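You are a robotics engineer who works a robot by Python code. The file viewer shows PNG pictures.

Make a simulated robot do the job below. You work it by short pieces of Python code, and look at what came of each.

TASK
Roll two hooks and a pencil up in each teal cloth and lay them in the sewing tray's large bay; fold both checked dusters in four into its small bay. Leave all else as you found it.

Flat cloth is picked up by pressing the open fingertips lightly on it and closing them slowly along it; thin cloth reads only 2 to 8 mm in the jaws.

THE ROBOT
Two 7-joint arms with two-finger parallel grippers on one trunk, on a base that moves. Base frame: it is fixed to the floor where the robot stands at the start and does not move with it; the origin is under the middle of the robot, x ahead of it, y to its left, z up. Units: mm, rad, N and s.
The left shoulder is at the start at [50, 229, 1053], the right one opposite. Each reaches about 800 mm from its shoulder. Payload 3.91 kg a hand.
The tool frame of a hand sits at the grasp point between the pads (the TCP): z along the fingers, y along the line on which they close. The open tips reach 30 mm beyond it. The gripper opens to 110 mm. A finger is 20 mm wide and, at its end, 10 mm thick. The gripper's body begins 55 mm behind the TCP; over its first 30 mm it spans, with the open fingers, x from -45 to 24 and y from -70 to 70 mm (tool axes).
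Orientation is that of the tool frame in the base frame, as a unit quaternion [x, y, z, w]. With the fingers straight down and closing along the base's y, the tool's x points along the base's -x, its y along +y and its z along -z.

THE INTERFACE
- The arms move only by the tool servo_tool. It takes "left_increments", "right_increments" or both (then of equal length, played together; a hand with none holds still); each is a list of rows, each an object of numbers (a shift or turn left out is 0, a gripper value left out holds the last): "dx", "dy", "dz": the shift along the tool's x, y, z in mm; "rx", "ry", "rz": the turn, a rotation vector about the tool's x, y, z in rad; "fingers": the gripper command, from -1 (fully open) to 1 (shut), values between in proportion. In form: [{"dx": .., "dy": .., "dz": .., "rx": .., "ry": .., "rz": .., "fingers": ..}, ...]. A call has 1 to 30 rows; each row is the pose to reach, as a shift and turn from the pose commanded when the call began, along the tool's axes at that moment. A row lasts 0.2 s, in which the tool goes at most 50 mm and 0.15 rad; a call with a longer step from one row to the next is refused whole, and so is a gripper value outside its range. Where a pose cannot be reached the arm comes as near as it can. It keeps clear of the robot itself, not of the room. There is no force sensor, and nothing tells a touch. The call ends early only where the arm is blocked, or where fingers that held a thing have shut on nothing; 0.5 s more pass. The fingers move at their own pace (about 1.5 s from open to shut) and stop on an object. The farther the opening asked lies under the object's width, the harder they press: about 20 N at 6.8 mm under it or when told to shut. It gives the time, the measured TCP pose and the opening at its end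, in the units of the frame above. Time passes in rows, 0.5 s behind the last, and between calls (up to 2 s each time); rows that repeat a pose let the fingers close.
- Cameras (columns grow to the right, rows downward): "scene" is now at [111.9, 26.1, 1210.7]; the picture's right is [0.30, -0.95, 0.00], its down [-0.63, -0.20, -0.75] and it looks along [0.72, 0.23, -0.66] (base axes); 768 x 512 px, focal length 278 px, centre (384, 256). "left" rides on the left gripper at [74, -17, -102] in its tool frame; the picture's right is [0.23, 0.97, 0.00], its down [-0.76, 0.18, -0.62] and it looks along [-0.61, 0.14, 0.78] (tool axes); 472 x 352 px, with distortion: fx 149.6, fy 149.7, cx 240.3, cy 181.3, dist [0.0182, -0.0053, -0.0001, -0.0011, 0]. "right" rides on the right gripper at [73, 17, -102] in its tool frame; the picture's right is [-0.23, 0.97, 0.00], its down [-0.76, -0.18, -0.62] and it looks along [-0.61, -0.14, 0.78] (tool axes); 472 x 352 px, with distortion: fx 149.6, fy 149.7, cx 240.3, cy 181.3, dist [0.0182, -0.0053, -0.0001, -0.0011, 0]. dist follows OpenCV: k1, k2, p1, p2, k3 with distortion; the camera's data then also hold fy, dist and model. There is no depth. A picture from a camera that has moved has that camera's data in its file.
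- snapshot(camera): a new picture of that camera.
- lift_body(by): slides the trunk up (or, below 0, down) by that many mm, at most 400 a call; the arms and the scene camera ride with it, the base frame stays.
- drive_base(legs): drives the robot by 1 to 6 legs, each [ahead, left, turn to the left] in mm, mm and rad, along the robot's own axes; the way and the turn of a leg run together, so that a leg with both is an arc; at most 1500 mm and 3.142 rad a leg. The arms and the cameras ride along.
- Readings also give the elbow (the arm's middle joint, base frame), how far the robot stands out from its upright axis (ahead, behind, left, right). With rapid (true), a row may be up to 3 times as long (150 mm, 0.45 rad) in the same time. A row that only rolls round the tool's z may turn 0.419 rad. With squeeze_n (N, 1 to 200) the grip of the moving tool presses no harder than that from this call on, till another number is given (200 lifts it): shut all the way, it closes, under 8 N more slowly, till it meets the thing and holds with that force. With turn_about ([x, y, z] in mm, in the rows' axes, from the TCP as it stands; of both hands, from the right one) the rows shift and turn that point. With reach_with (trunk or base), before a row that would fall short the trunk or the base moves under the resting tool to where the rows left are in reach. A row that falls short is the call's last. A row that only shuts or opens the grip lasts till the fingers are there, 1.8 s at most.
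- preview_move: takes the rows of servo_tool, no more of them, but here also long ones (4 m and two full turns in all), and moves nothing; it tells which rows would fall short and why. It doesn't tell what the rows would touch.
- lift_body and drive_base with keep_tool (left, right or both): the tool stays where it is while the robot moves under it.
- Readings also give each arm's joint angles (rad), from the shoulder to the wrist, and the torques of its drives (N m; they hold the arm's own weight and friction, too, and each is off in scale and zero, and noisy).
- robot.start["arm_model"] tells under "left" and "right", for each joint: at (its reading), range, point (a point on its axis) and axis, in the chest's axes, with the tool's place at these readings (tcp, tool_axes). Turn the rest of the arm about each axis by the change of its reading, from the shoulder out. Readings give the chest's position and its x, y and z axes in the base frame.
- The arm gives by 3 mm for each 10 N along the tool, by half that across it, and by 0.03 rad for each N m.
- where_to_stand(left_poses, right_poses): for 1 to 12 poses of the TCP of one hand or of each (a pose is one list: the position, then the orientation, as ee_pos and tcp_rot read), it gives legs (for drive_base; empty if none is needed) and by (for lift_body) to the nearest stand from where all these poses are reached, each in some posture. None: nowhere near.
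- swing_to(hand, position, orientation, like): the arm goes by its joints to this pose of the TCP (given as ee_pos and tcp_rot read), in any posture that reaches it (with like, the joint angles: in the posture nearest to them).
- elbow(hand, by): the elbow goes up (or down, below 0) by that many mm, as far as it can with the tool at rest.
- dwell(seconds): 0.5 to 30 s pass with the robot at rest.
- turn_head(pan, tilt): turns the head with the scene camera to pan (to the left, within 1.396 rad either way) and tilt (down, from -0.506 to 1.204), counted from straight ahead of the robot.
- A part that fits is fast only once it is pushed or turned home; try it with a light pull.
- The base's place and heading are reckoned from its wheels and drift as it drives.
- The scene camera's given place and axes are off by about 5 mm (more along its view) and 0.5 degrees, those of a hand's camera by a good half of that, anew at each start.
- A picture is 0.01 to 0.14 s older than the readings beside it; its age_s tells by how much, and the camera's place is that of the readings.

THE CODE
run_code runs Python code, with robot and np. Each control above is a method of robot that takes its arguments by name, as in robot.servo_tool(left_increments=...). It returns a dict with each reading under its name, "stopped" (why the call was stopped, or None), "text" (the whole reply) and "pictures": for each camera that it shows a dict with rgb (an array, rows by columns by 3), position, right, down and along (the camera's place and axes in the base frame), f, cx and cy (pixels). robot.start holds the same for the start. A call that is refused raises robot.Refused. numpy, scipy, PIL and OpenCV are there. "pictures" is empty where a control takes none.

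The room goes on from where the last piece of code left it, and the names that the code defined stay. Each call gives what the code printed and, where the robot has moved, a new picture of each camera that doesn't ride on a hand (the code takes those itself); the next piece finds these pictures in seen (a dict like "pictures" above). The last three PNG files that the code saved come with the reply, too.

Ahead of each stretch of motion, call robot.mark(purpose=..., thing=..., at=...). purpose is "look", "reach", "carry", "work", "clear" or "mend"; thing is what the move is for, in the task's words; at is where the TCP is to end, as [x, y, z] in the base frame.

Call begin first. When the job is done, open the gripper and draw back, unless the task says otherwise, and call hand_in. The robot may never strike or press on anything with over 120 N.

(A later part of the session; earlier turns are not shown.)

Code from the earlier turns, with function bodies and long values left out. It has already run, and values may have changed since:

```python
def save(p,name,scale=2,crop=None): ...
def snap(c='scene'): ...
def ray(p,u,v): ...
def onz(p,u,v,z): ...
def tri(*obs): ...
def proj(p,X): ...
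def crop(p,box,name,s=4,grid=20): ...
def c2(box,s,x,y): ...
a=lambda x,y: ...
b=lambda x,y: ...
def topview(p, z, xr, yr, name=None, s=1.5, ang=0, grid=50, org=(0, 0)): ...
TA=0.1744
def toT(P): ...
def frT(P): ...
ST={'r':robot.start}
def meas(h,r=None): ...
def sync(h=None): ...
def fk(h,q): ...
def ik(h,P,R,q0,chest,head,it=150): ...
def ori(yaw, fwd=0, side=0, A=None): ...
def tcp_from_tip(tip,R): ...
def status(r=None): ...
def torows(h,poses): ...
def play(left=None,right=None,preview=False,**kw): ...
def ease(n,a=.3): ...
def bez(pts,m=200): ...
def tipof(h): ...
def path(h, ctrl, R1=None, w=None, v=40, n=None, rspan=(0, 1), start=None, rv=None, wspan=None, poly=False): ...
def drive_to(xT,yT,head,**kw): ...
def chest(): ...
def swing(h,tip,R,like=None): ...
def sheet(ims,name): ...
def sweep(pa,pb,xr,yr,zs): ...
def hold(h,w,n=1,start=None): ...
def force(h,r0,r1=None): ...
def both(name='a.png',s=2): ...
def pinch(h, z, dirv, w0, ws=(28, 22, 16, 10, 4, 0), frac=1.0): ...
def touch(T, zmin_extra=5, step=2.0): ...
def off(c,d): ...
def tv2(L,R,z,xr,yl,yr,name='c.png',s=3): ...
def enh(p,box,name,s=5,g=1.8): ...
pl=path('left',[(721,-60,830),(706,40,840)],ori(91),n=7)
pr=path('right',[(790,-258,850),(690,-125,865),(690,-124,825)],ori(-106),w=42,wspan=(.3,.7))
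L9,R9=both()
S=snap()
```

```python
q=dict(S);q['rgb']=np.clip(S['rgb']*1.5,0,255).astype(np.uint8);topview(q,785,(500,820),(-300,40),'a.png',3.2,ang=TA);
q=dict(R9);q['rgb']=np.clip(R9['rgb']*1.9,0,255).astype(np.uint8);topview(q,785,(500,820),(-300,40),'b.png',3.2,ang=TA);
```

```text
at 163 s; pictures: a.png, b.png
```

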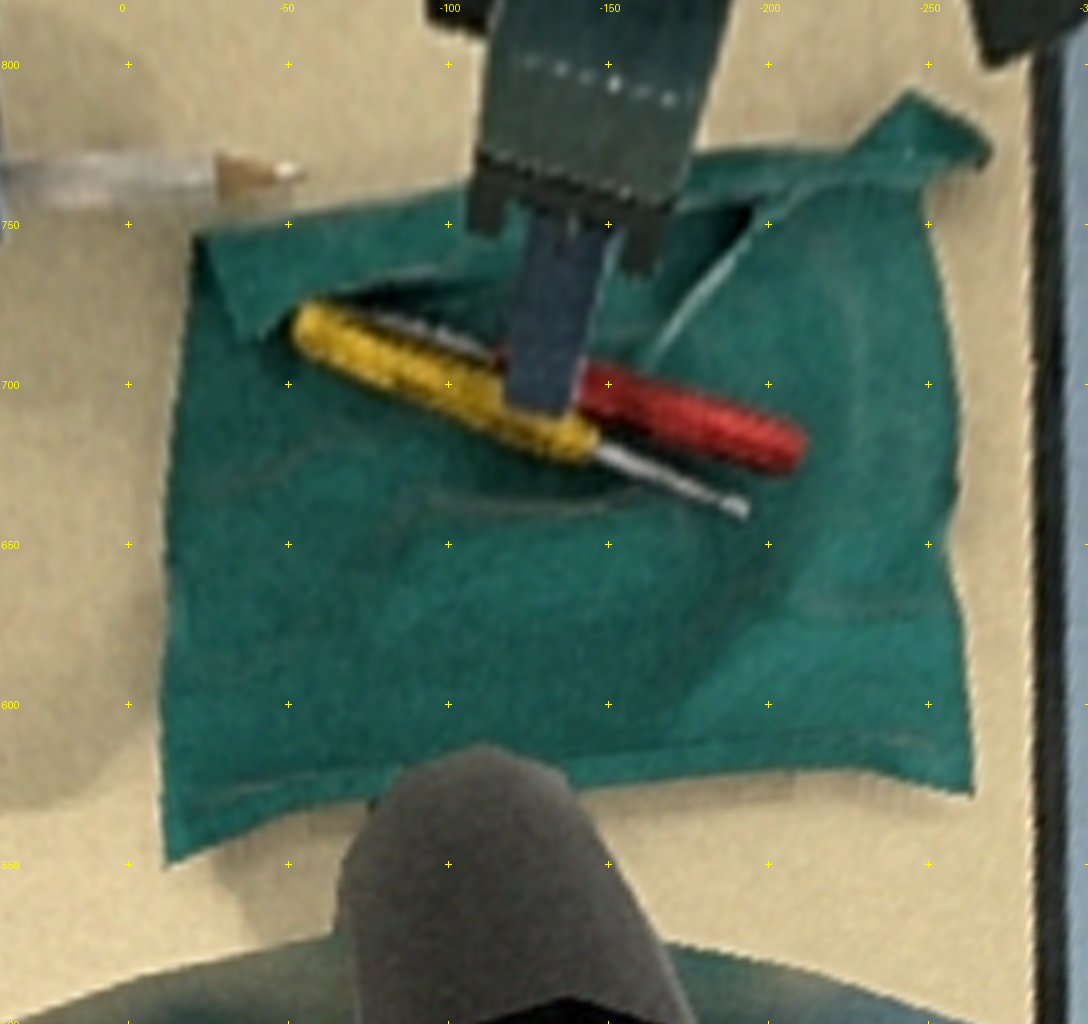

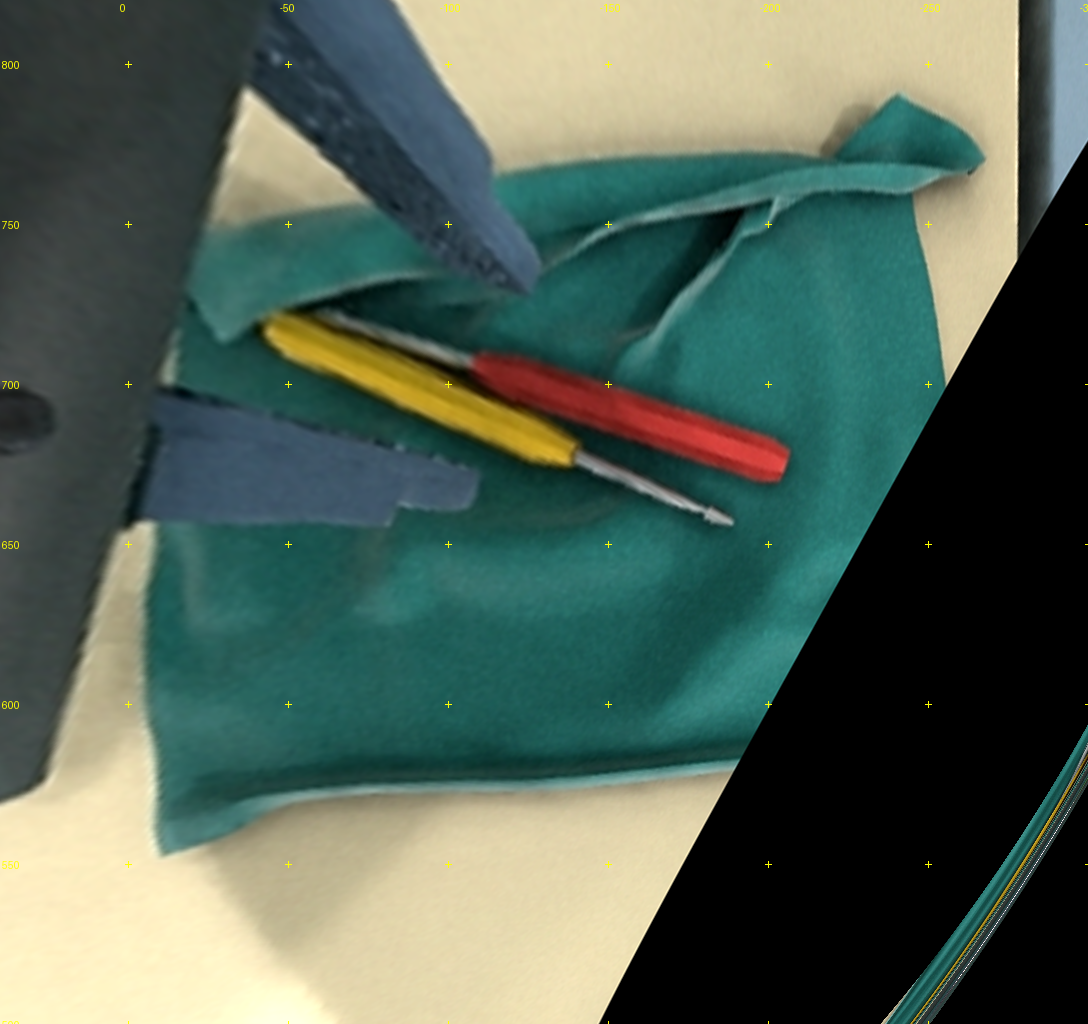

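```python
robot.mark(purpose='mend',thing='two hooks',at=frT([714,-135,816]).round().tolist())
pr=path('right',[(690.5,-123,810),(690.5,-123,785)],ori(-109),n=4);pr+=hold('right',32,1,pr[-1])+hold('right',0,1,pr[-1]);play(right=pr,squeeze_n=7);status()
if 20<ST['r']['right_grip_width']<32:
    play(right=path('right',[(692,-124,795),(704,-130,795)],ori(-95),n=4));status()
L9,R9=both();S=snap();enh(S,(360,240,520,360),'b.png',8,1.6)
```

```text
left tipT [706.   39.6 839.6] w 11.0 err [-0.1 -0.4 -0.4] 0.006 q [ 1.29  0.49 -1.45  1.6   1.32 -1.56 -0.46] tq [19.33, -0.57, 6.16, 2.08, 0.02, -0.02, 0.1]
right tipT [ 690.4 -122.8  784.5] w 27.2 err [-0.   0.1 -0.5] 0.003 q [ 1.12  0.38 -1.4   1.55  1.16 -1.56 -0.1 ] tq [13.98, -1.17, 5.73, 2.11, -0.06, 0.37, 0.08]
t 169.9 stopped None base [236.8, -21.3, 0.184] chest [236.1, -21.7, 1142.2] out [540.0, 300.0, 420.0, 390.0]
left tipT [706.   39.6 839.6] w 11.0 err [-0.1 -0.4 -0.4] 0.006 q [ 1.29  0.49 -1.45  1.6   1.32 -1.56 -0.46] tq [19.1, 0.07, 6.28, 2.36, 0.0, -0.02, 0.06]
right tipT [ 703.6 -130.6  794.7] w 27.2 err [-0.3 -0.5 -0.3] 0.004 q [ 1.16  0.39 -1.4   1.51  1.19 -1.56 -0.38] tq [15.09, -0.36, 6.28, 2.23, -0.07, 0.3, 0.06]
t 171.1 stopped None base [236.8, -21.3, 0.184] chest [236.2, -21.8, 1142.2] out [540.0, 300.0, 420.0, 400.0]
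at 172 s; pictures: scene, a.png, b.png
```

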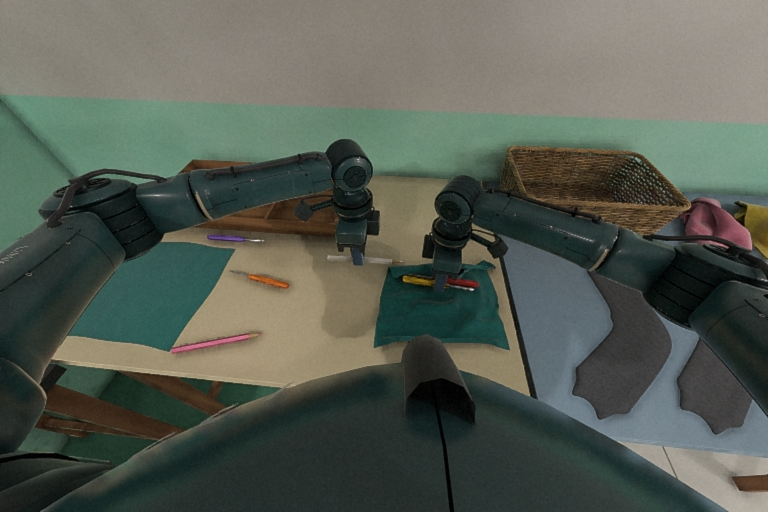

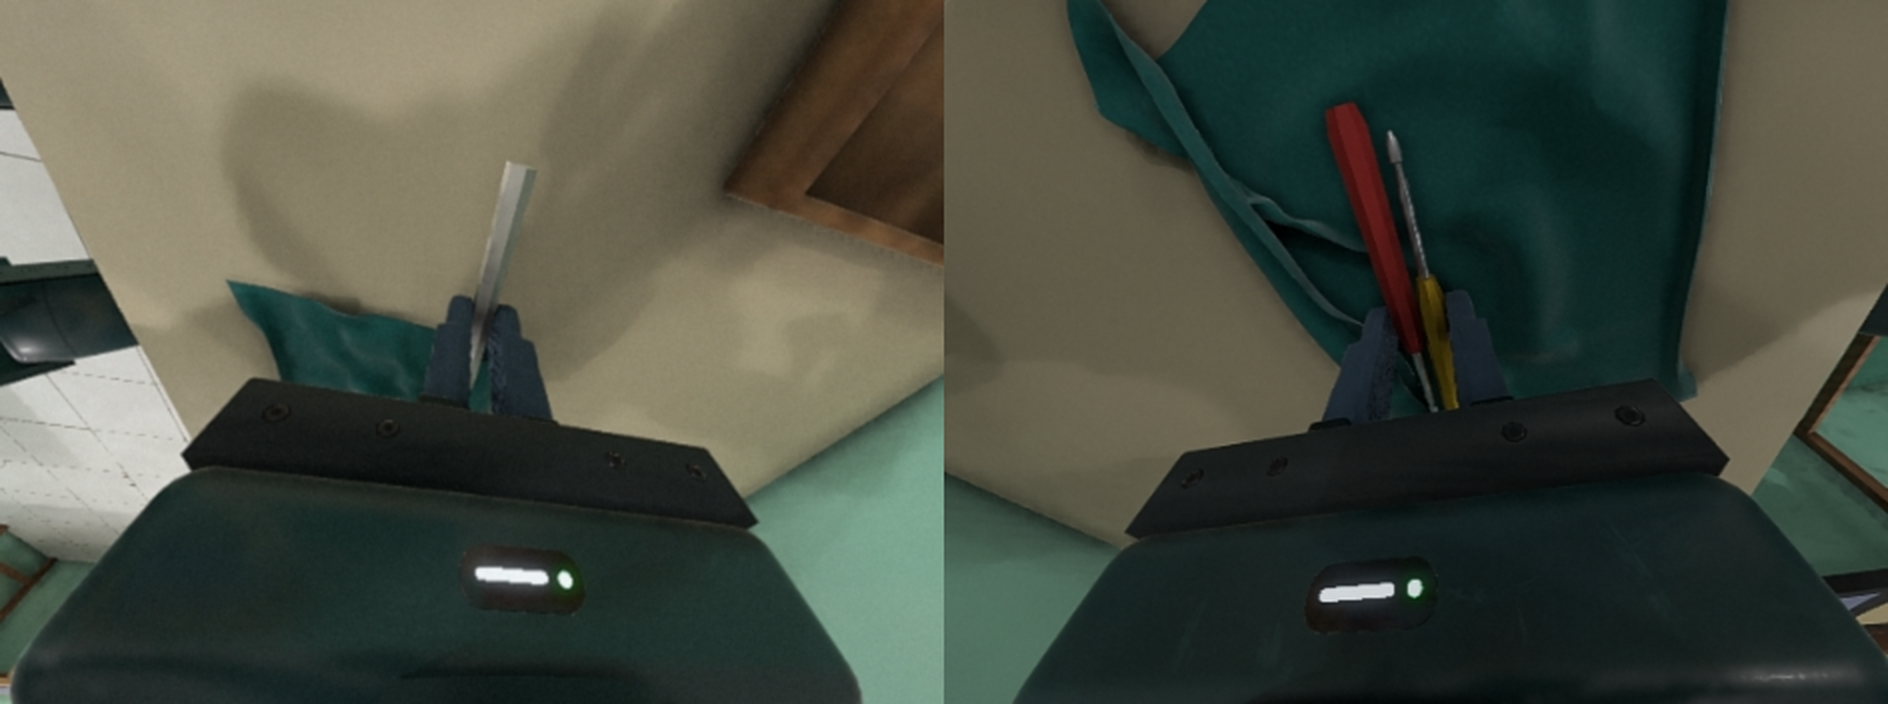

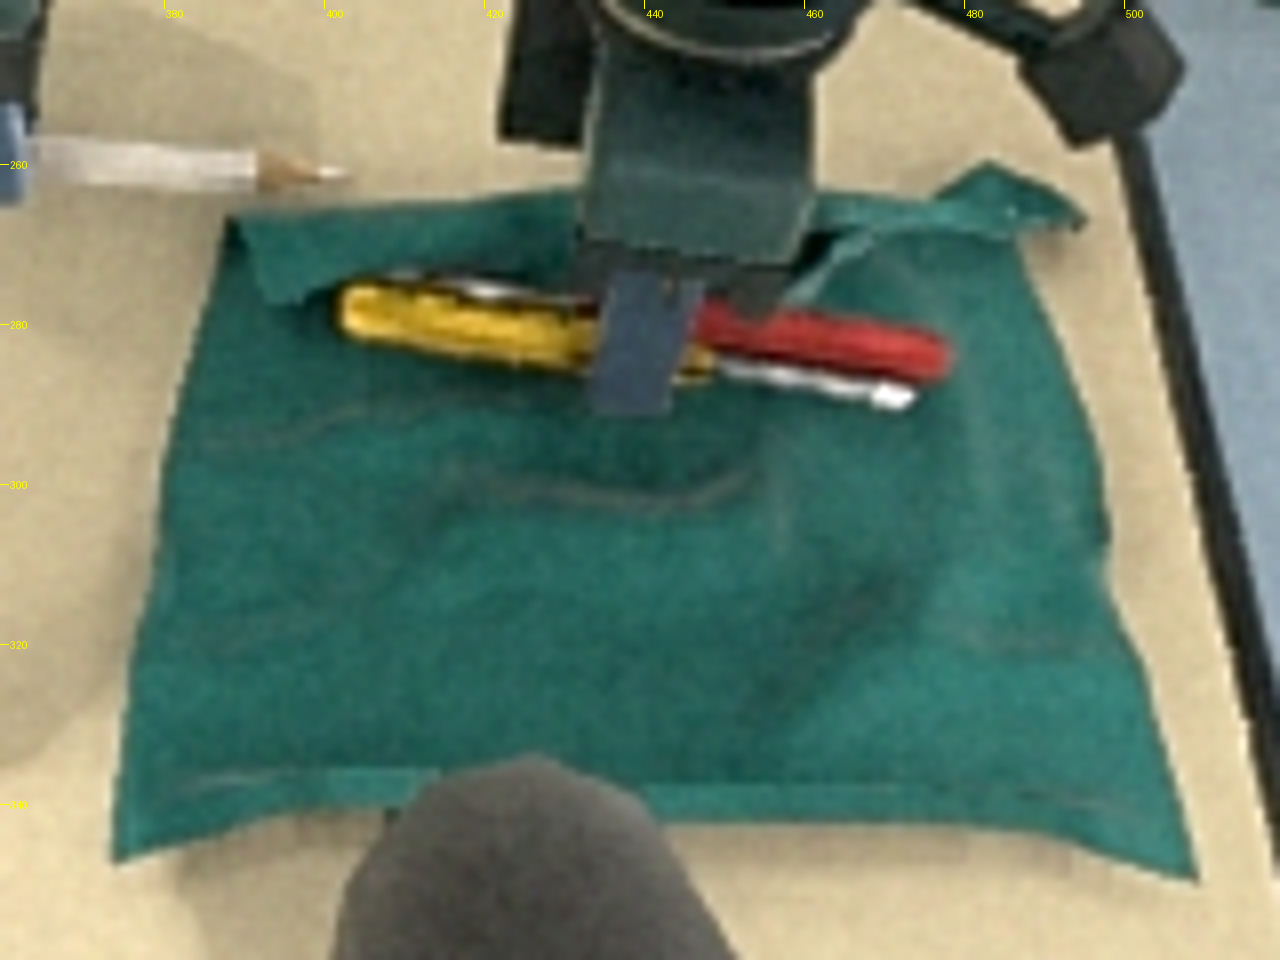

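```python
pr=path('right',[(712,-134,794),(713,-134,786.5)],ori(-85),n=3);pr+=hold('right',34,1,pr[-1]);play(right=pr)
pr=path('right',[(713,-134,850),(745,-262,860)],ori(-86),w=30,n=8,wspan=(.4,.8))
robot.mark(purpose='carry',thing='white pencil',at=frT([706,-122,826]).round().tolist())
pl=hold('left',0,3)+path('left',[(704,-80,845),(705,-122,835),(705,-122,808)],ori(95),n=7)
play(left=pl,right=pr);status()
L9,R9=both();S=snap();enh(S,(360,240,520,360),'b.png',8,1.6);topview(L9,793,(660,770),(-220,-20),'c.png',6,ang=TA);
```

```text
left tipT [ 705.  -122.1  808.3] w 11.0 err [-0.2 -0.   0.3] 0.007 q [ 1.25 -0.   -1.48  1.19  1.23 -1.53 -0.31] tq [19.9, -2.28, 5.59, 3.21, 0.0, -0.01, 0.12]
right tipT [ 744.5 -262.3  859.7] w 30.0 err [-0.5 -0.3 -0.3] 0.003 q [ 1.26  0.67 -1.32  1.52  1.33 -1.62 -0.82] tq [14.86, 0.35, 6.48, 1.12, -0.09, 0.35, 0.06]
t 177.5 stopped None base [236.8, -21.3, 0.184] chest [236.1, -21.7, 1142.6] out [570.0, 300.0, 300.0, 480.0]
at 177 s; pictures: scene, a.png, b.png, c.png
```

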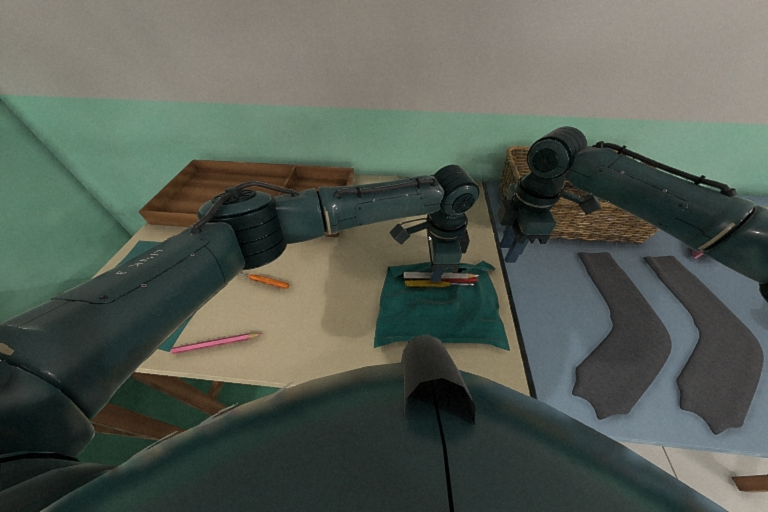

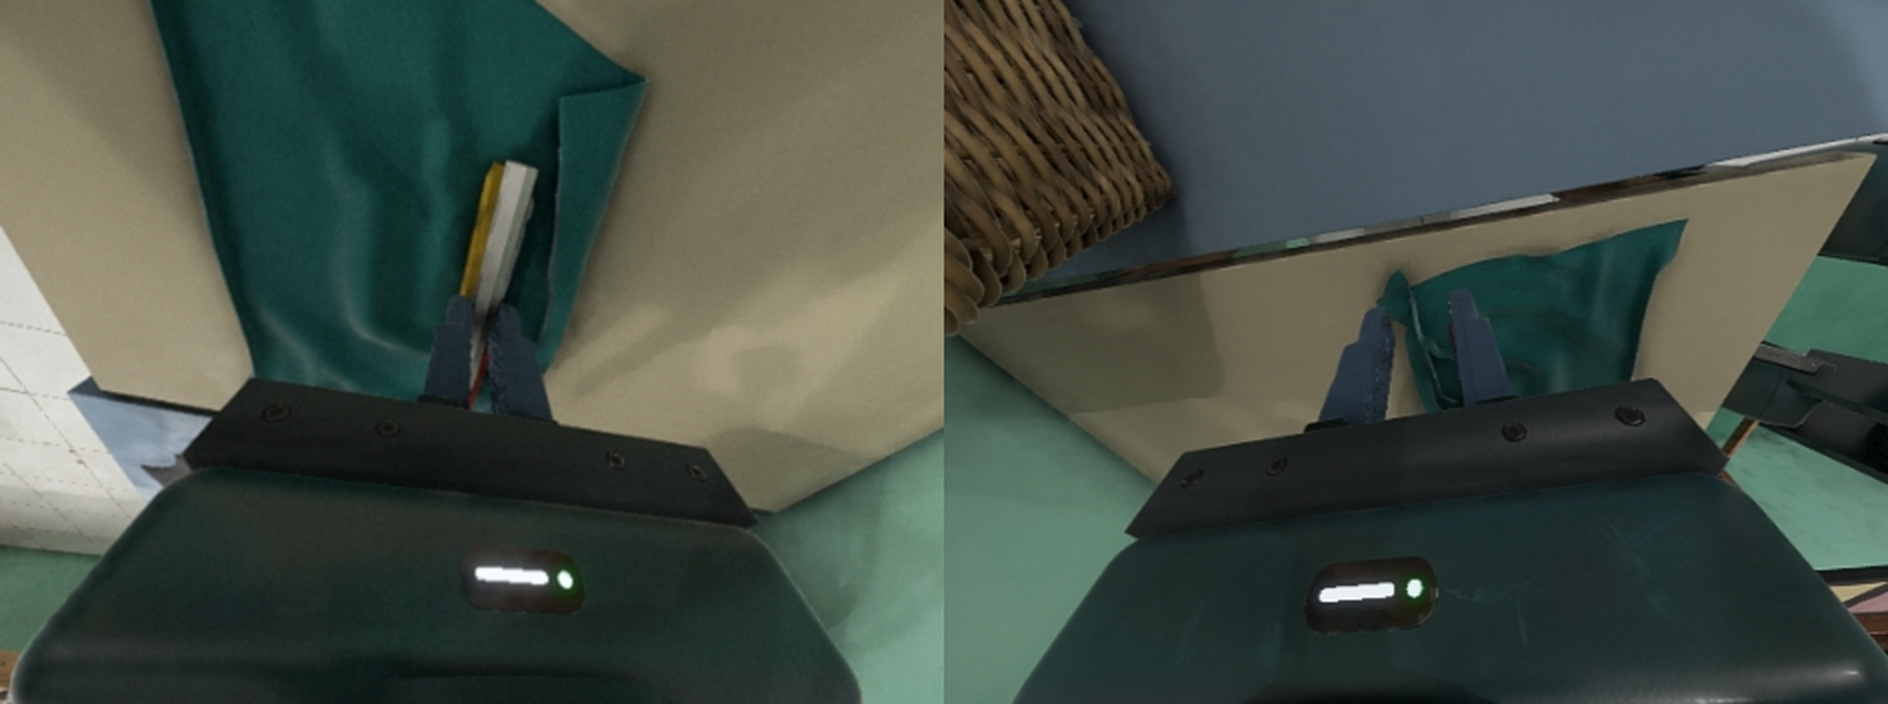

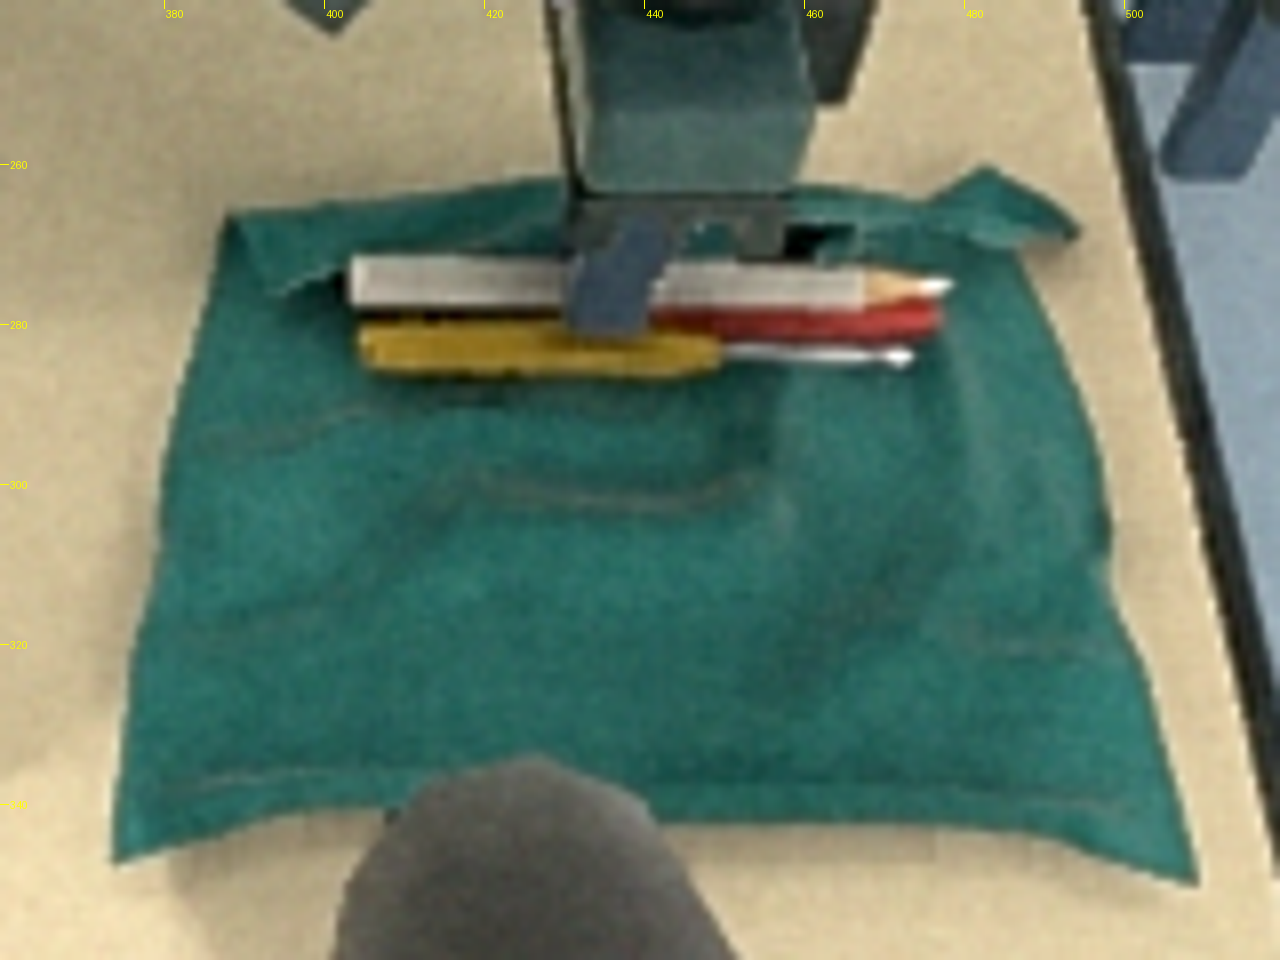

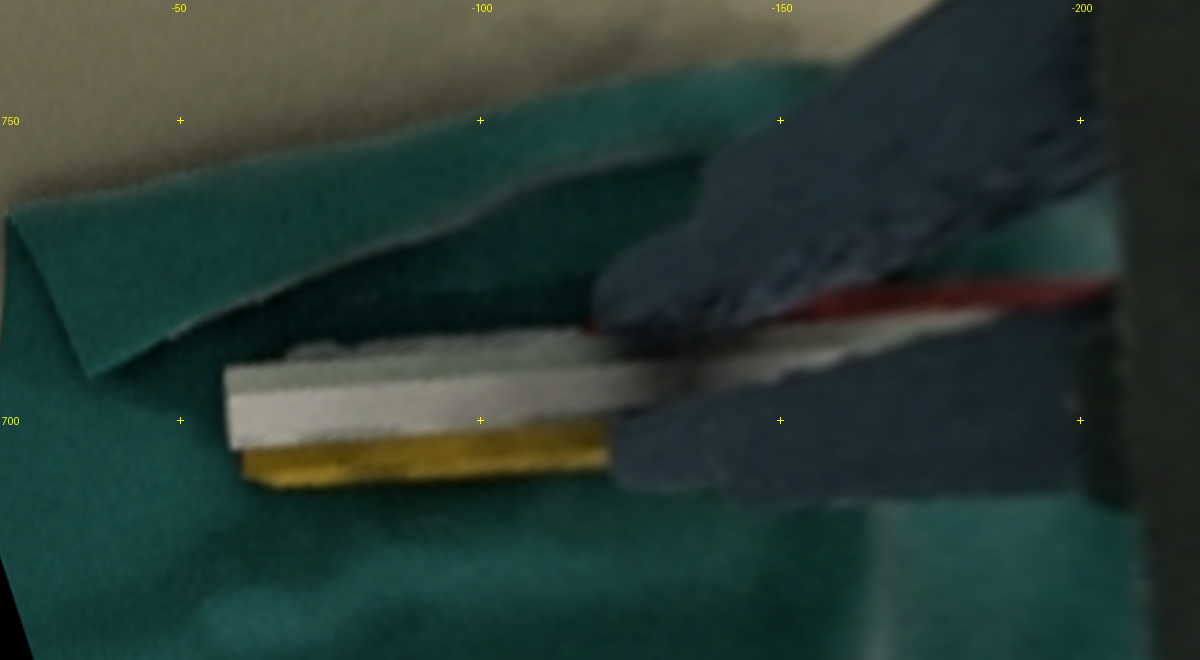

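```python
r0=ST['r'];pl=path('left',[(705,-122,796.5)],n=3);play(left=pl);print(force('left',r0));status()
play(left=hold('left',19))
robot.mark(purpose='reach',thing='teal cloth',at=frT([727,-52,815]).round().tolist())
pl=path('left',[(705,-122,845),(728,-50,850),(728,-50,818)],ori(98),w=24,n=8,wspan=(.4,.8));pr=hold('right',30,3)+path('right',[(762,-215,860),(762,-215,820)],ori(-86),n=5)
play(left=pl,right=pr,squeeze_n=200);status()
L9,R9=both();S=snap();enh(S,(360,240,520,360),'b.png',8,1.6)
for P in (L9,R9): P['rgb']=np.clip(P['rgb']*1.6,0,255).astype(np.uint8)
tv2(L9,R9,790,(660,810),(-160,10),(-290,-120),s=4)
```

```text
[ 0.3 -0.3 -0.9]
left tipT [ 705.  -122.1  796.5] w 11.0 err [-0.2 -0.   0. ] 0.007 q [ 1.24 -0.01 -1.51  1.17  1.24 -1.5  -0.31] tq [19.75, -2.89, 5.31, 3.05, -0.07, 0.04, 0.17]
right tipT [ 744.6 -262.2  859.7] w 30.0 err [-0.4 -0.2 -0.3] 0.003 q [ 1.26  0.67 -1.32  1.52  1.33 -1.62 -0.82] tq [14.98, 0.4, 6.41, 1.29, -0.08, 0.28, 0.01]
t 178.4 stopped None base [236.8, -21.3, 0.184] chest [236.2, -21.7, 1142.1] out [570.0, 300.0, 300.0, 480.0]
left tipT [728.  -49.9 818.4] w 25.0 err [0.  0.2 0.4] 0.004 q [ 1.26  0.19 -1.45  1.3   1.27 -1.54 -0.35] tq [21.08, -2.31, 5.64, 2.25, -0.05, -0.03, 0.13]
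right tipT [ 761.2 -215.4  819.1] w 30.0 err [-0.8 -0.3 -0.9] 0.003 q [ 1.22  0.51 -1.35  1.37  1.26 -1.56 -0.81] tq [15.35, 0.37, 6.02, 1.76, -0.04, 0.3, 0.06]
t 181.3 stopped None base [236.8, -21.3, 0.184] chest [236.1, -21.7, 1142.1] out [590.0, 300.0, 330.0, 440.0]
at 181 s; pictures: scene, a.png, b.png, c.png
```

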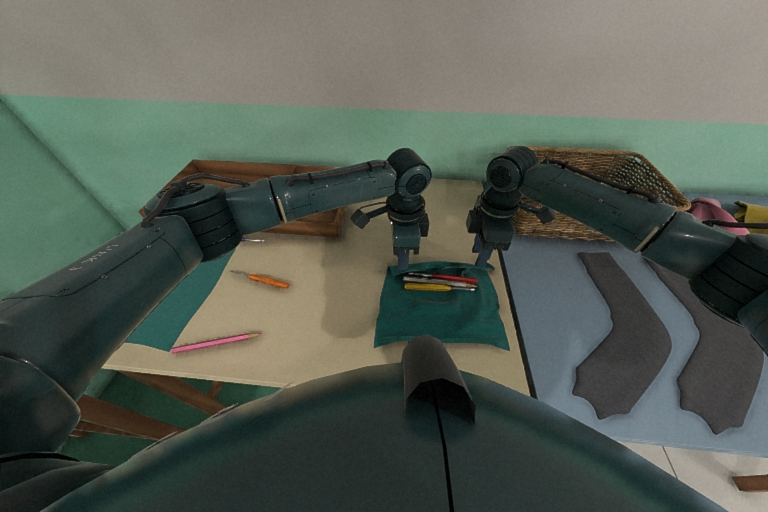

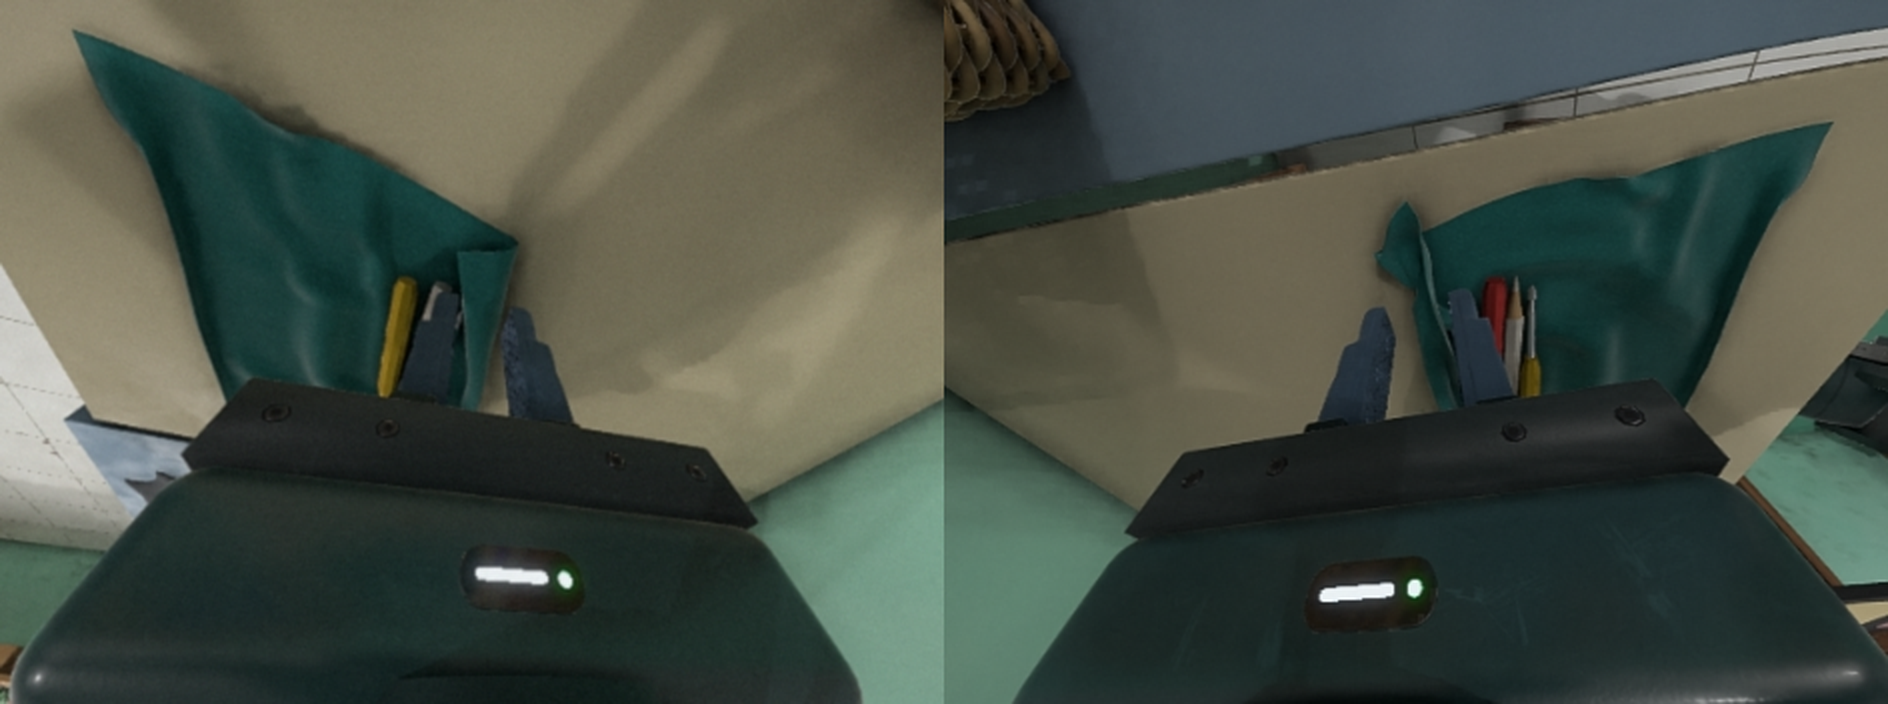

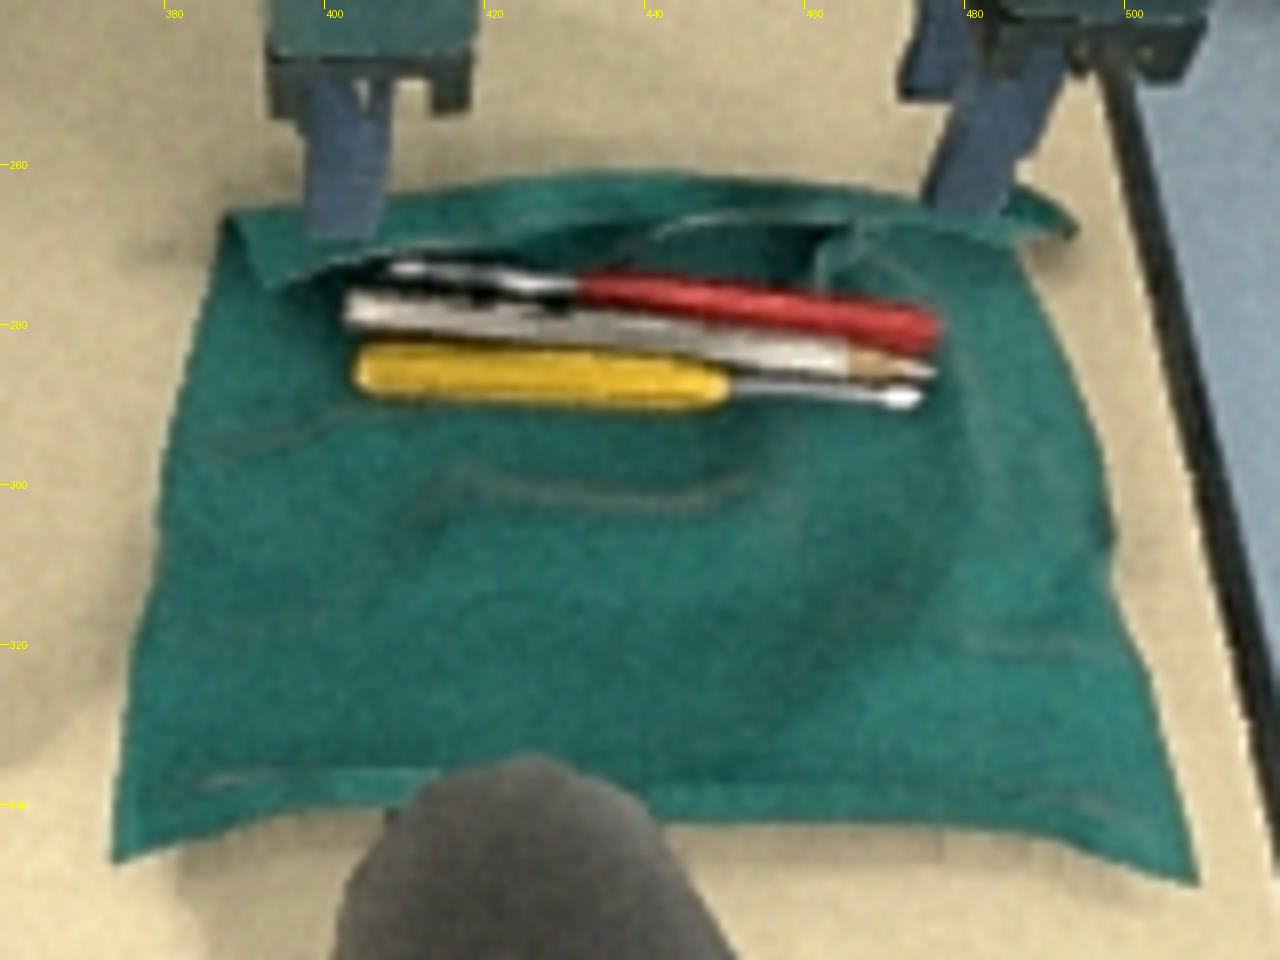

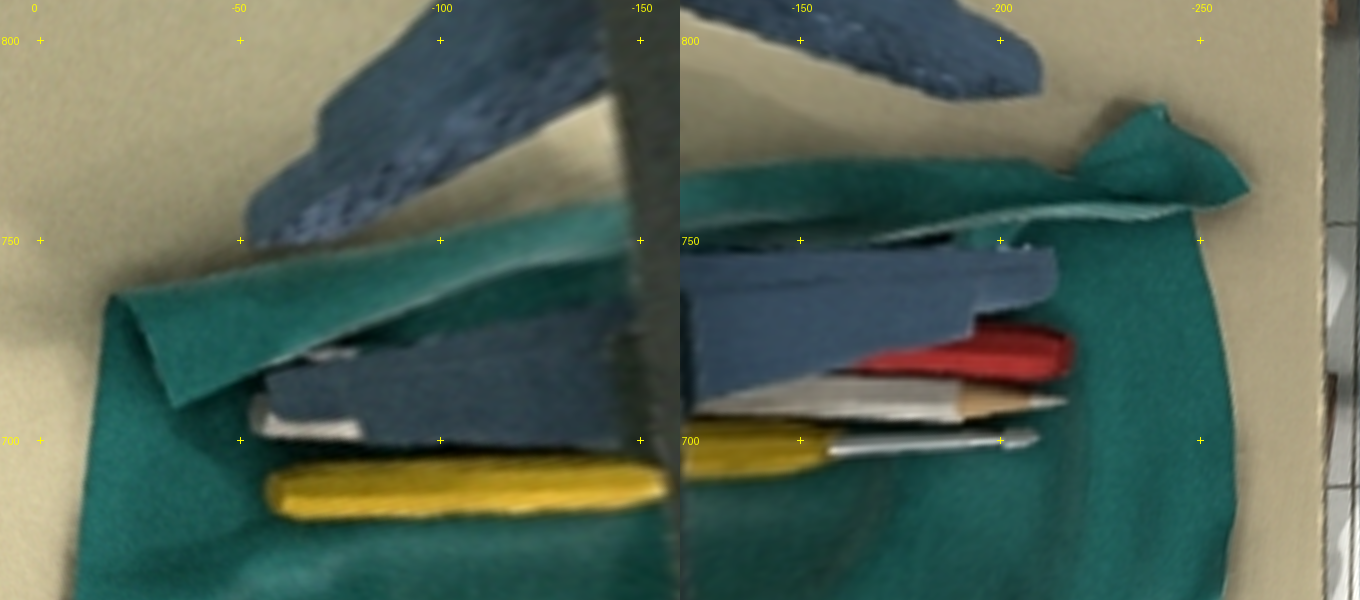

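```python
r0=ST['r'];pl=path('left',[(716,-39,815),(716,-39,782.5)],ori(96),w=26,n=5);pr=path('right',[(760,-207,810),(760,-207,786)],n=5);play(left=pl,right=pr);print(force('left',r0),force('right',r0))
robot.mark(purpose='work',thing='teal cloth',at=frT([683,-42,830]).round().tolist())
play(left=pinch('left',782.5,(1,0,0),26,ws=(20,14,8,0)),right=pinch('right',786,(1,0,0),30,ws=(23,16,9,0),frac=0));status()
if min(ST['r']['left_grip_width'],ST['r']['right_grip_width'])>.5:
    play(left=path('left',[(728,-40,810),(708,-41,810)],ori(94,8),n=4),right=path('right',[(752,-207,815),(725,-207,813)],ori(-86,8),n=4));status()
L9,R9=both();S=snap();enh(S,(360,240,520,360),'b.png',8,1.6)
```

```text
[ 0.1 -0.1 -2. ] [0.  0.2 0.2]
left tipT [727.4 -39.8 782.4] w 2.0 err [-0.2 -0.7 -0.1] 0.004 q [ 1.23  0.21 -1.5   1.28  1.25 -1.47 -0.4 ] tq [20.93, -1.56, 5.71, 2.31, 0.02, 0.02, 0.0]
right tipT [ 759.6 -207.4  785.8] w 7.2 err [-0.5 -0.3 -0.2] 0.002 q [ 1.19  0.48 -1.4   1.33  1.24 -1.48 -0.8 ] tq [15.4, -0.31, 6.05, 1.5, -0.06, 0.32, 0.07]
t 184.1 stopped None base [236.8, -21.3, 0.184] chest [236.1, -21.8, 1141.7] out [580.0, 300.0, 340.0, 420.0]
left tipT [708.  -41.3 810.4] w 2.0 err [-0.  -0.3  0.4] 0.003 q [ 1.25  0.29 -1.52  1.54  1.14 -1.48 -0.24] tq [19.21, -0.92, 5.89, 2.74, -0.03, -0.05, 0.06]
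right tipT [ 724.4 -207.8  812.8] w 2.5 err [-0.4 -0.7 -0.2] 0.005 q [ 1.18  0.63 -1.4   1.68  1.14 -1.48 -0.6 ] tq [13.34, -0.15, 6.21, 1.17, -0.19, 0.36, 0.05]
t 185.4 stopped None base [236.8, -21.3, 0.184] chest [236.2, -21.8, 1141.7] out [540.0, 300.0, 360.0, 460.0]
at 185 s; pictures: scene, a.png, b.png
```

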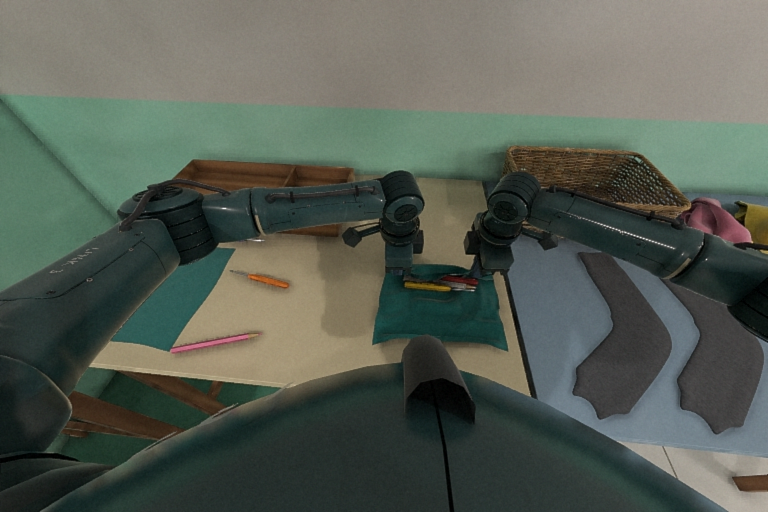

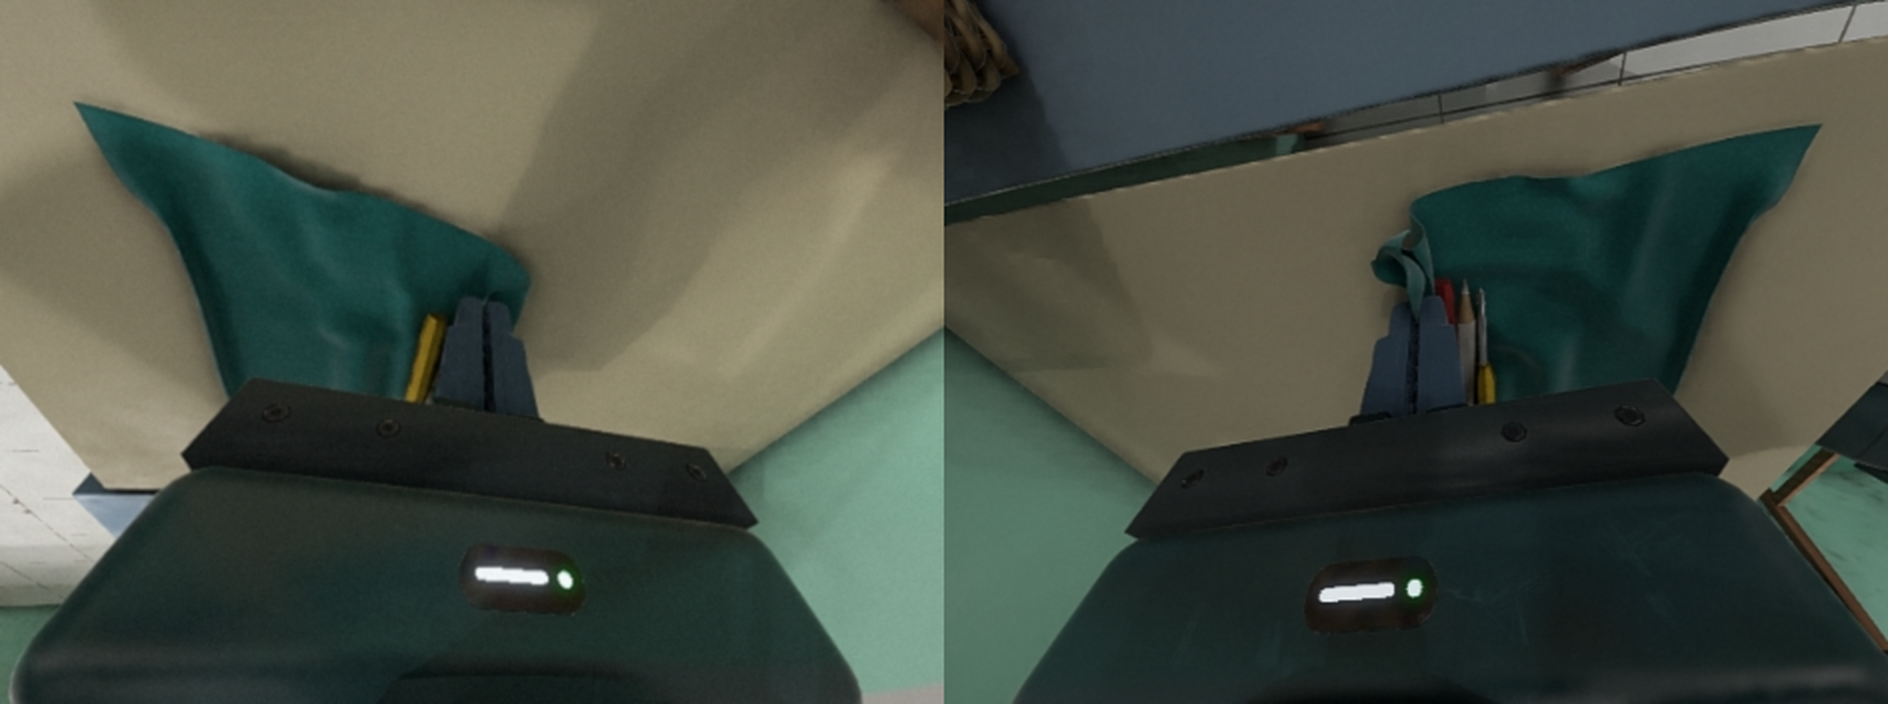

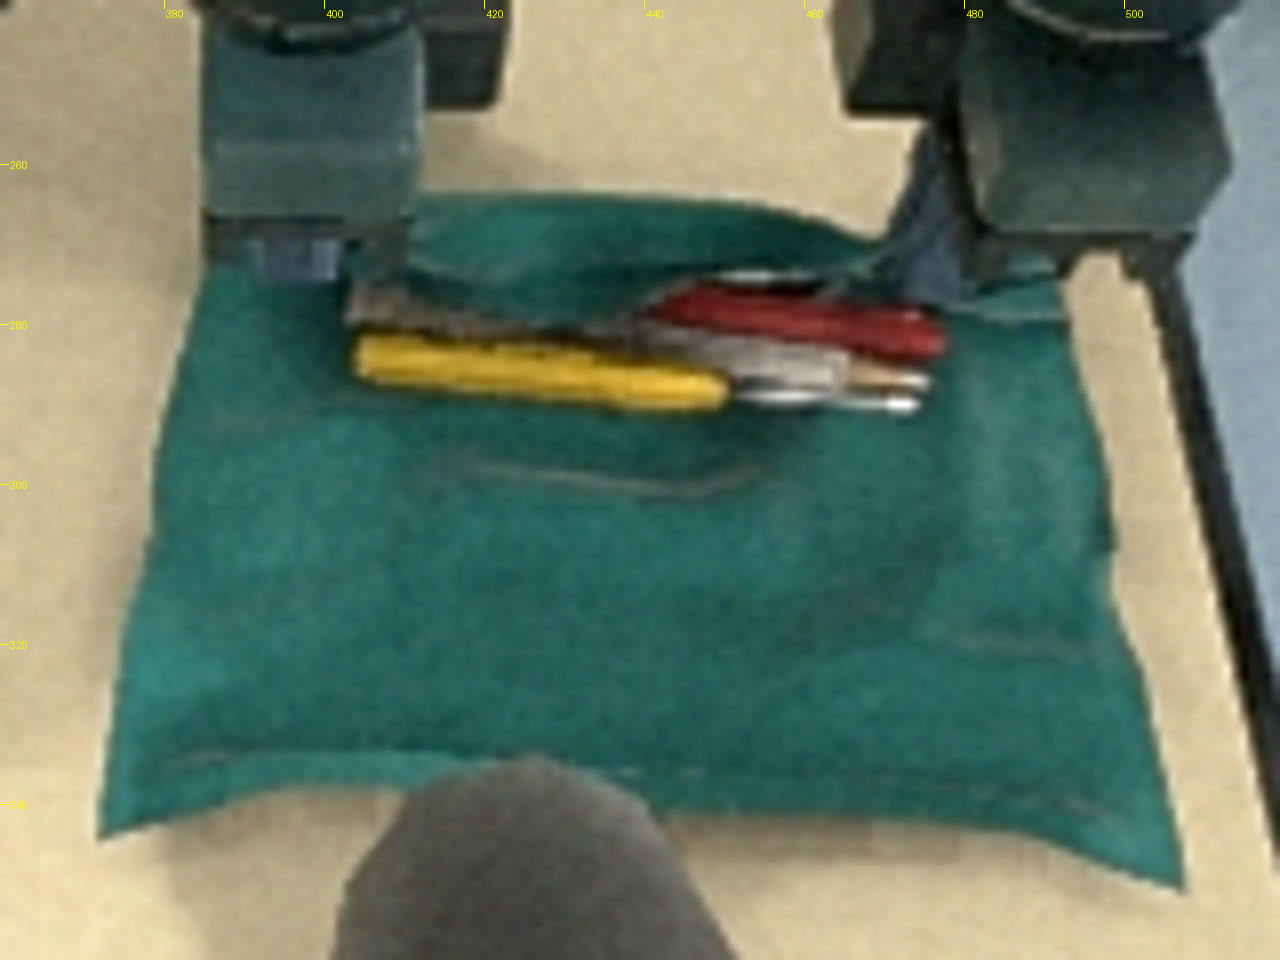

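```python
play(left=path('left',[(690,-38,808),(676,-36,800)],ori(94,15),n=4),right=path('right',[(700,-214,811),(686,-218,803)],ori(-86,15),n=4));status()
L9,R9=both();S=snap();enh(S,(360,240,520,360),'b.png',8,1.6)
```

```text
left tipT [675.8 -36.6 800.3] w 2.0 err [-0.1 -0.6  0.3] 0.005 q [ 1.22  0.35 -1.58  1.77  0.96 -1.47 -0.06] tq [17.22, 0.62, 5.79, 2.86, -0.32, -0.49, 0.15]
right tipT [ 685.7 -217.6  803.1] w 2.5 err [-0.2  0.3  0.1] 0.005 q [ 1.11  0.76 -1.43  1.94  0.95 -1.42 -0.44] tq [12.01, 2.05, 6.03, 1.55, -0.44, -0.01, -0.05]
t 186.7 stopped None base [236.8, -21.3, 0.184] chest [236.2, -21.7, 1141.7] out [490.0, 300.0, 370.0, 490.0]
at 187 s; pictures: scene, a.png, b.png
```

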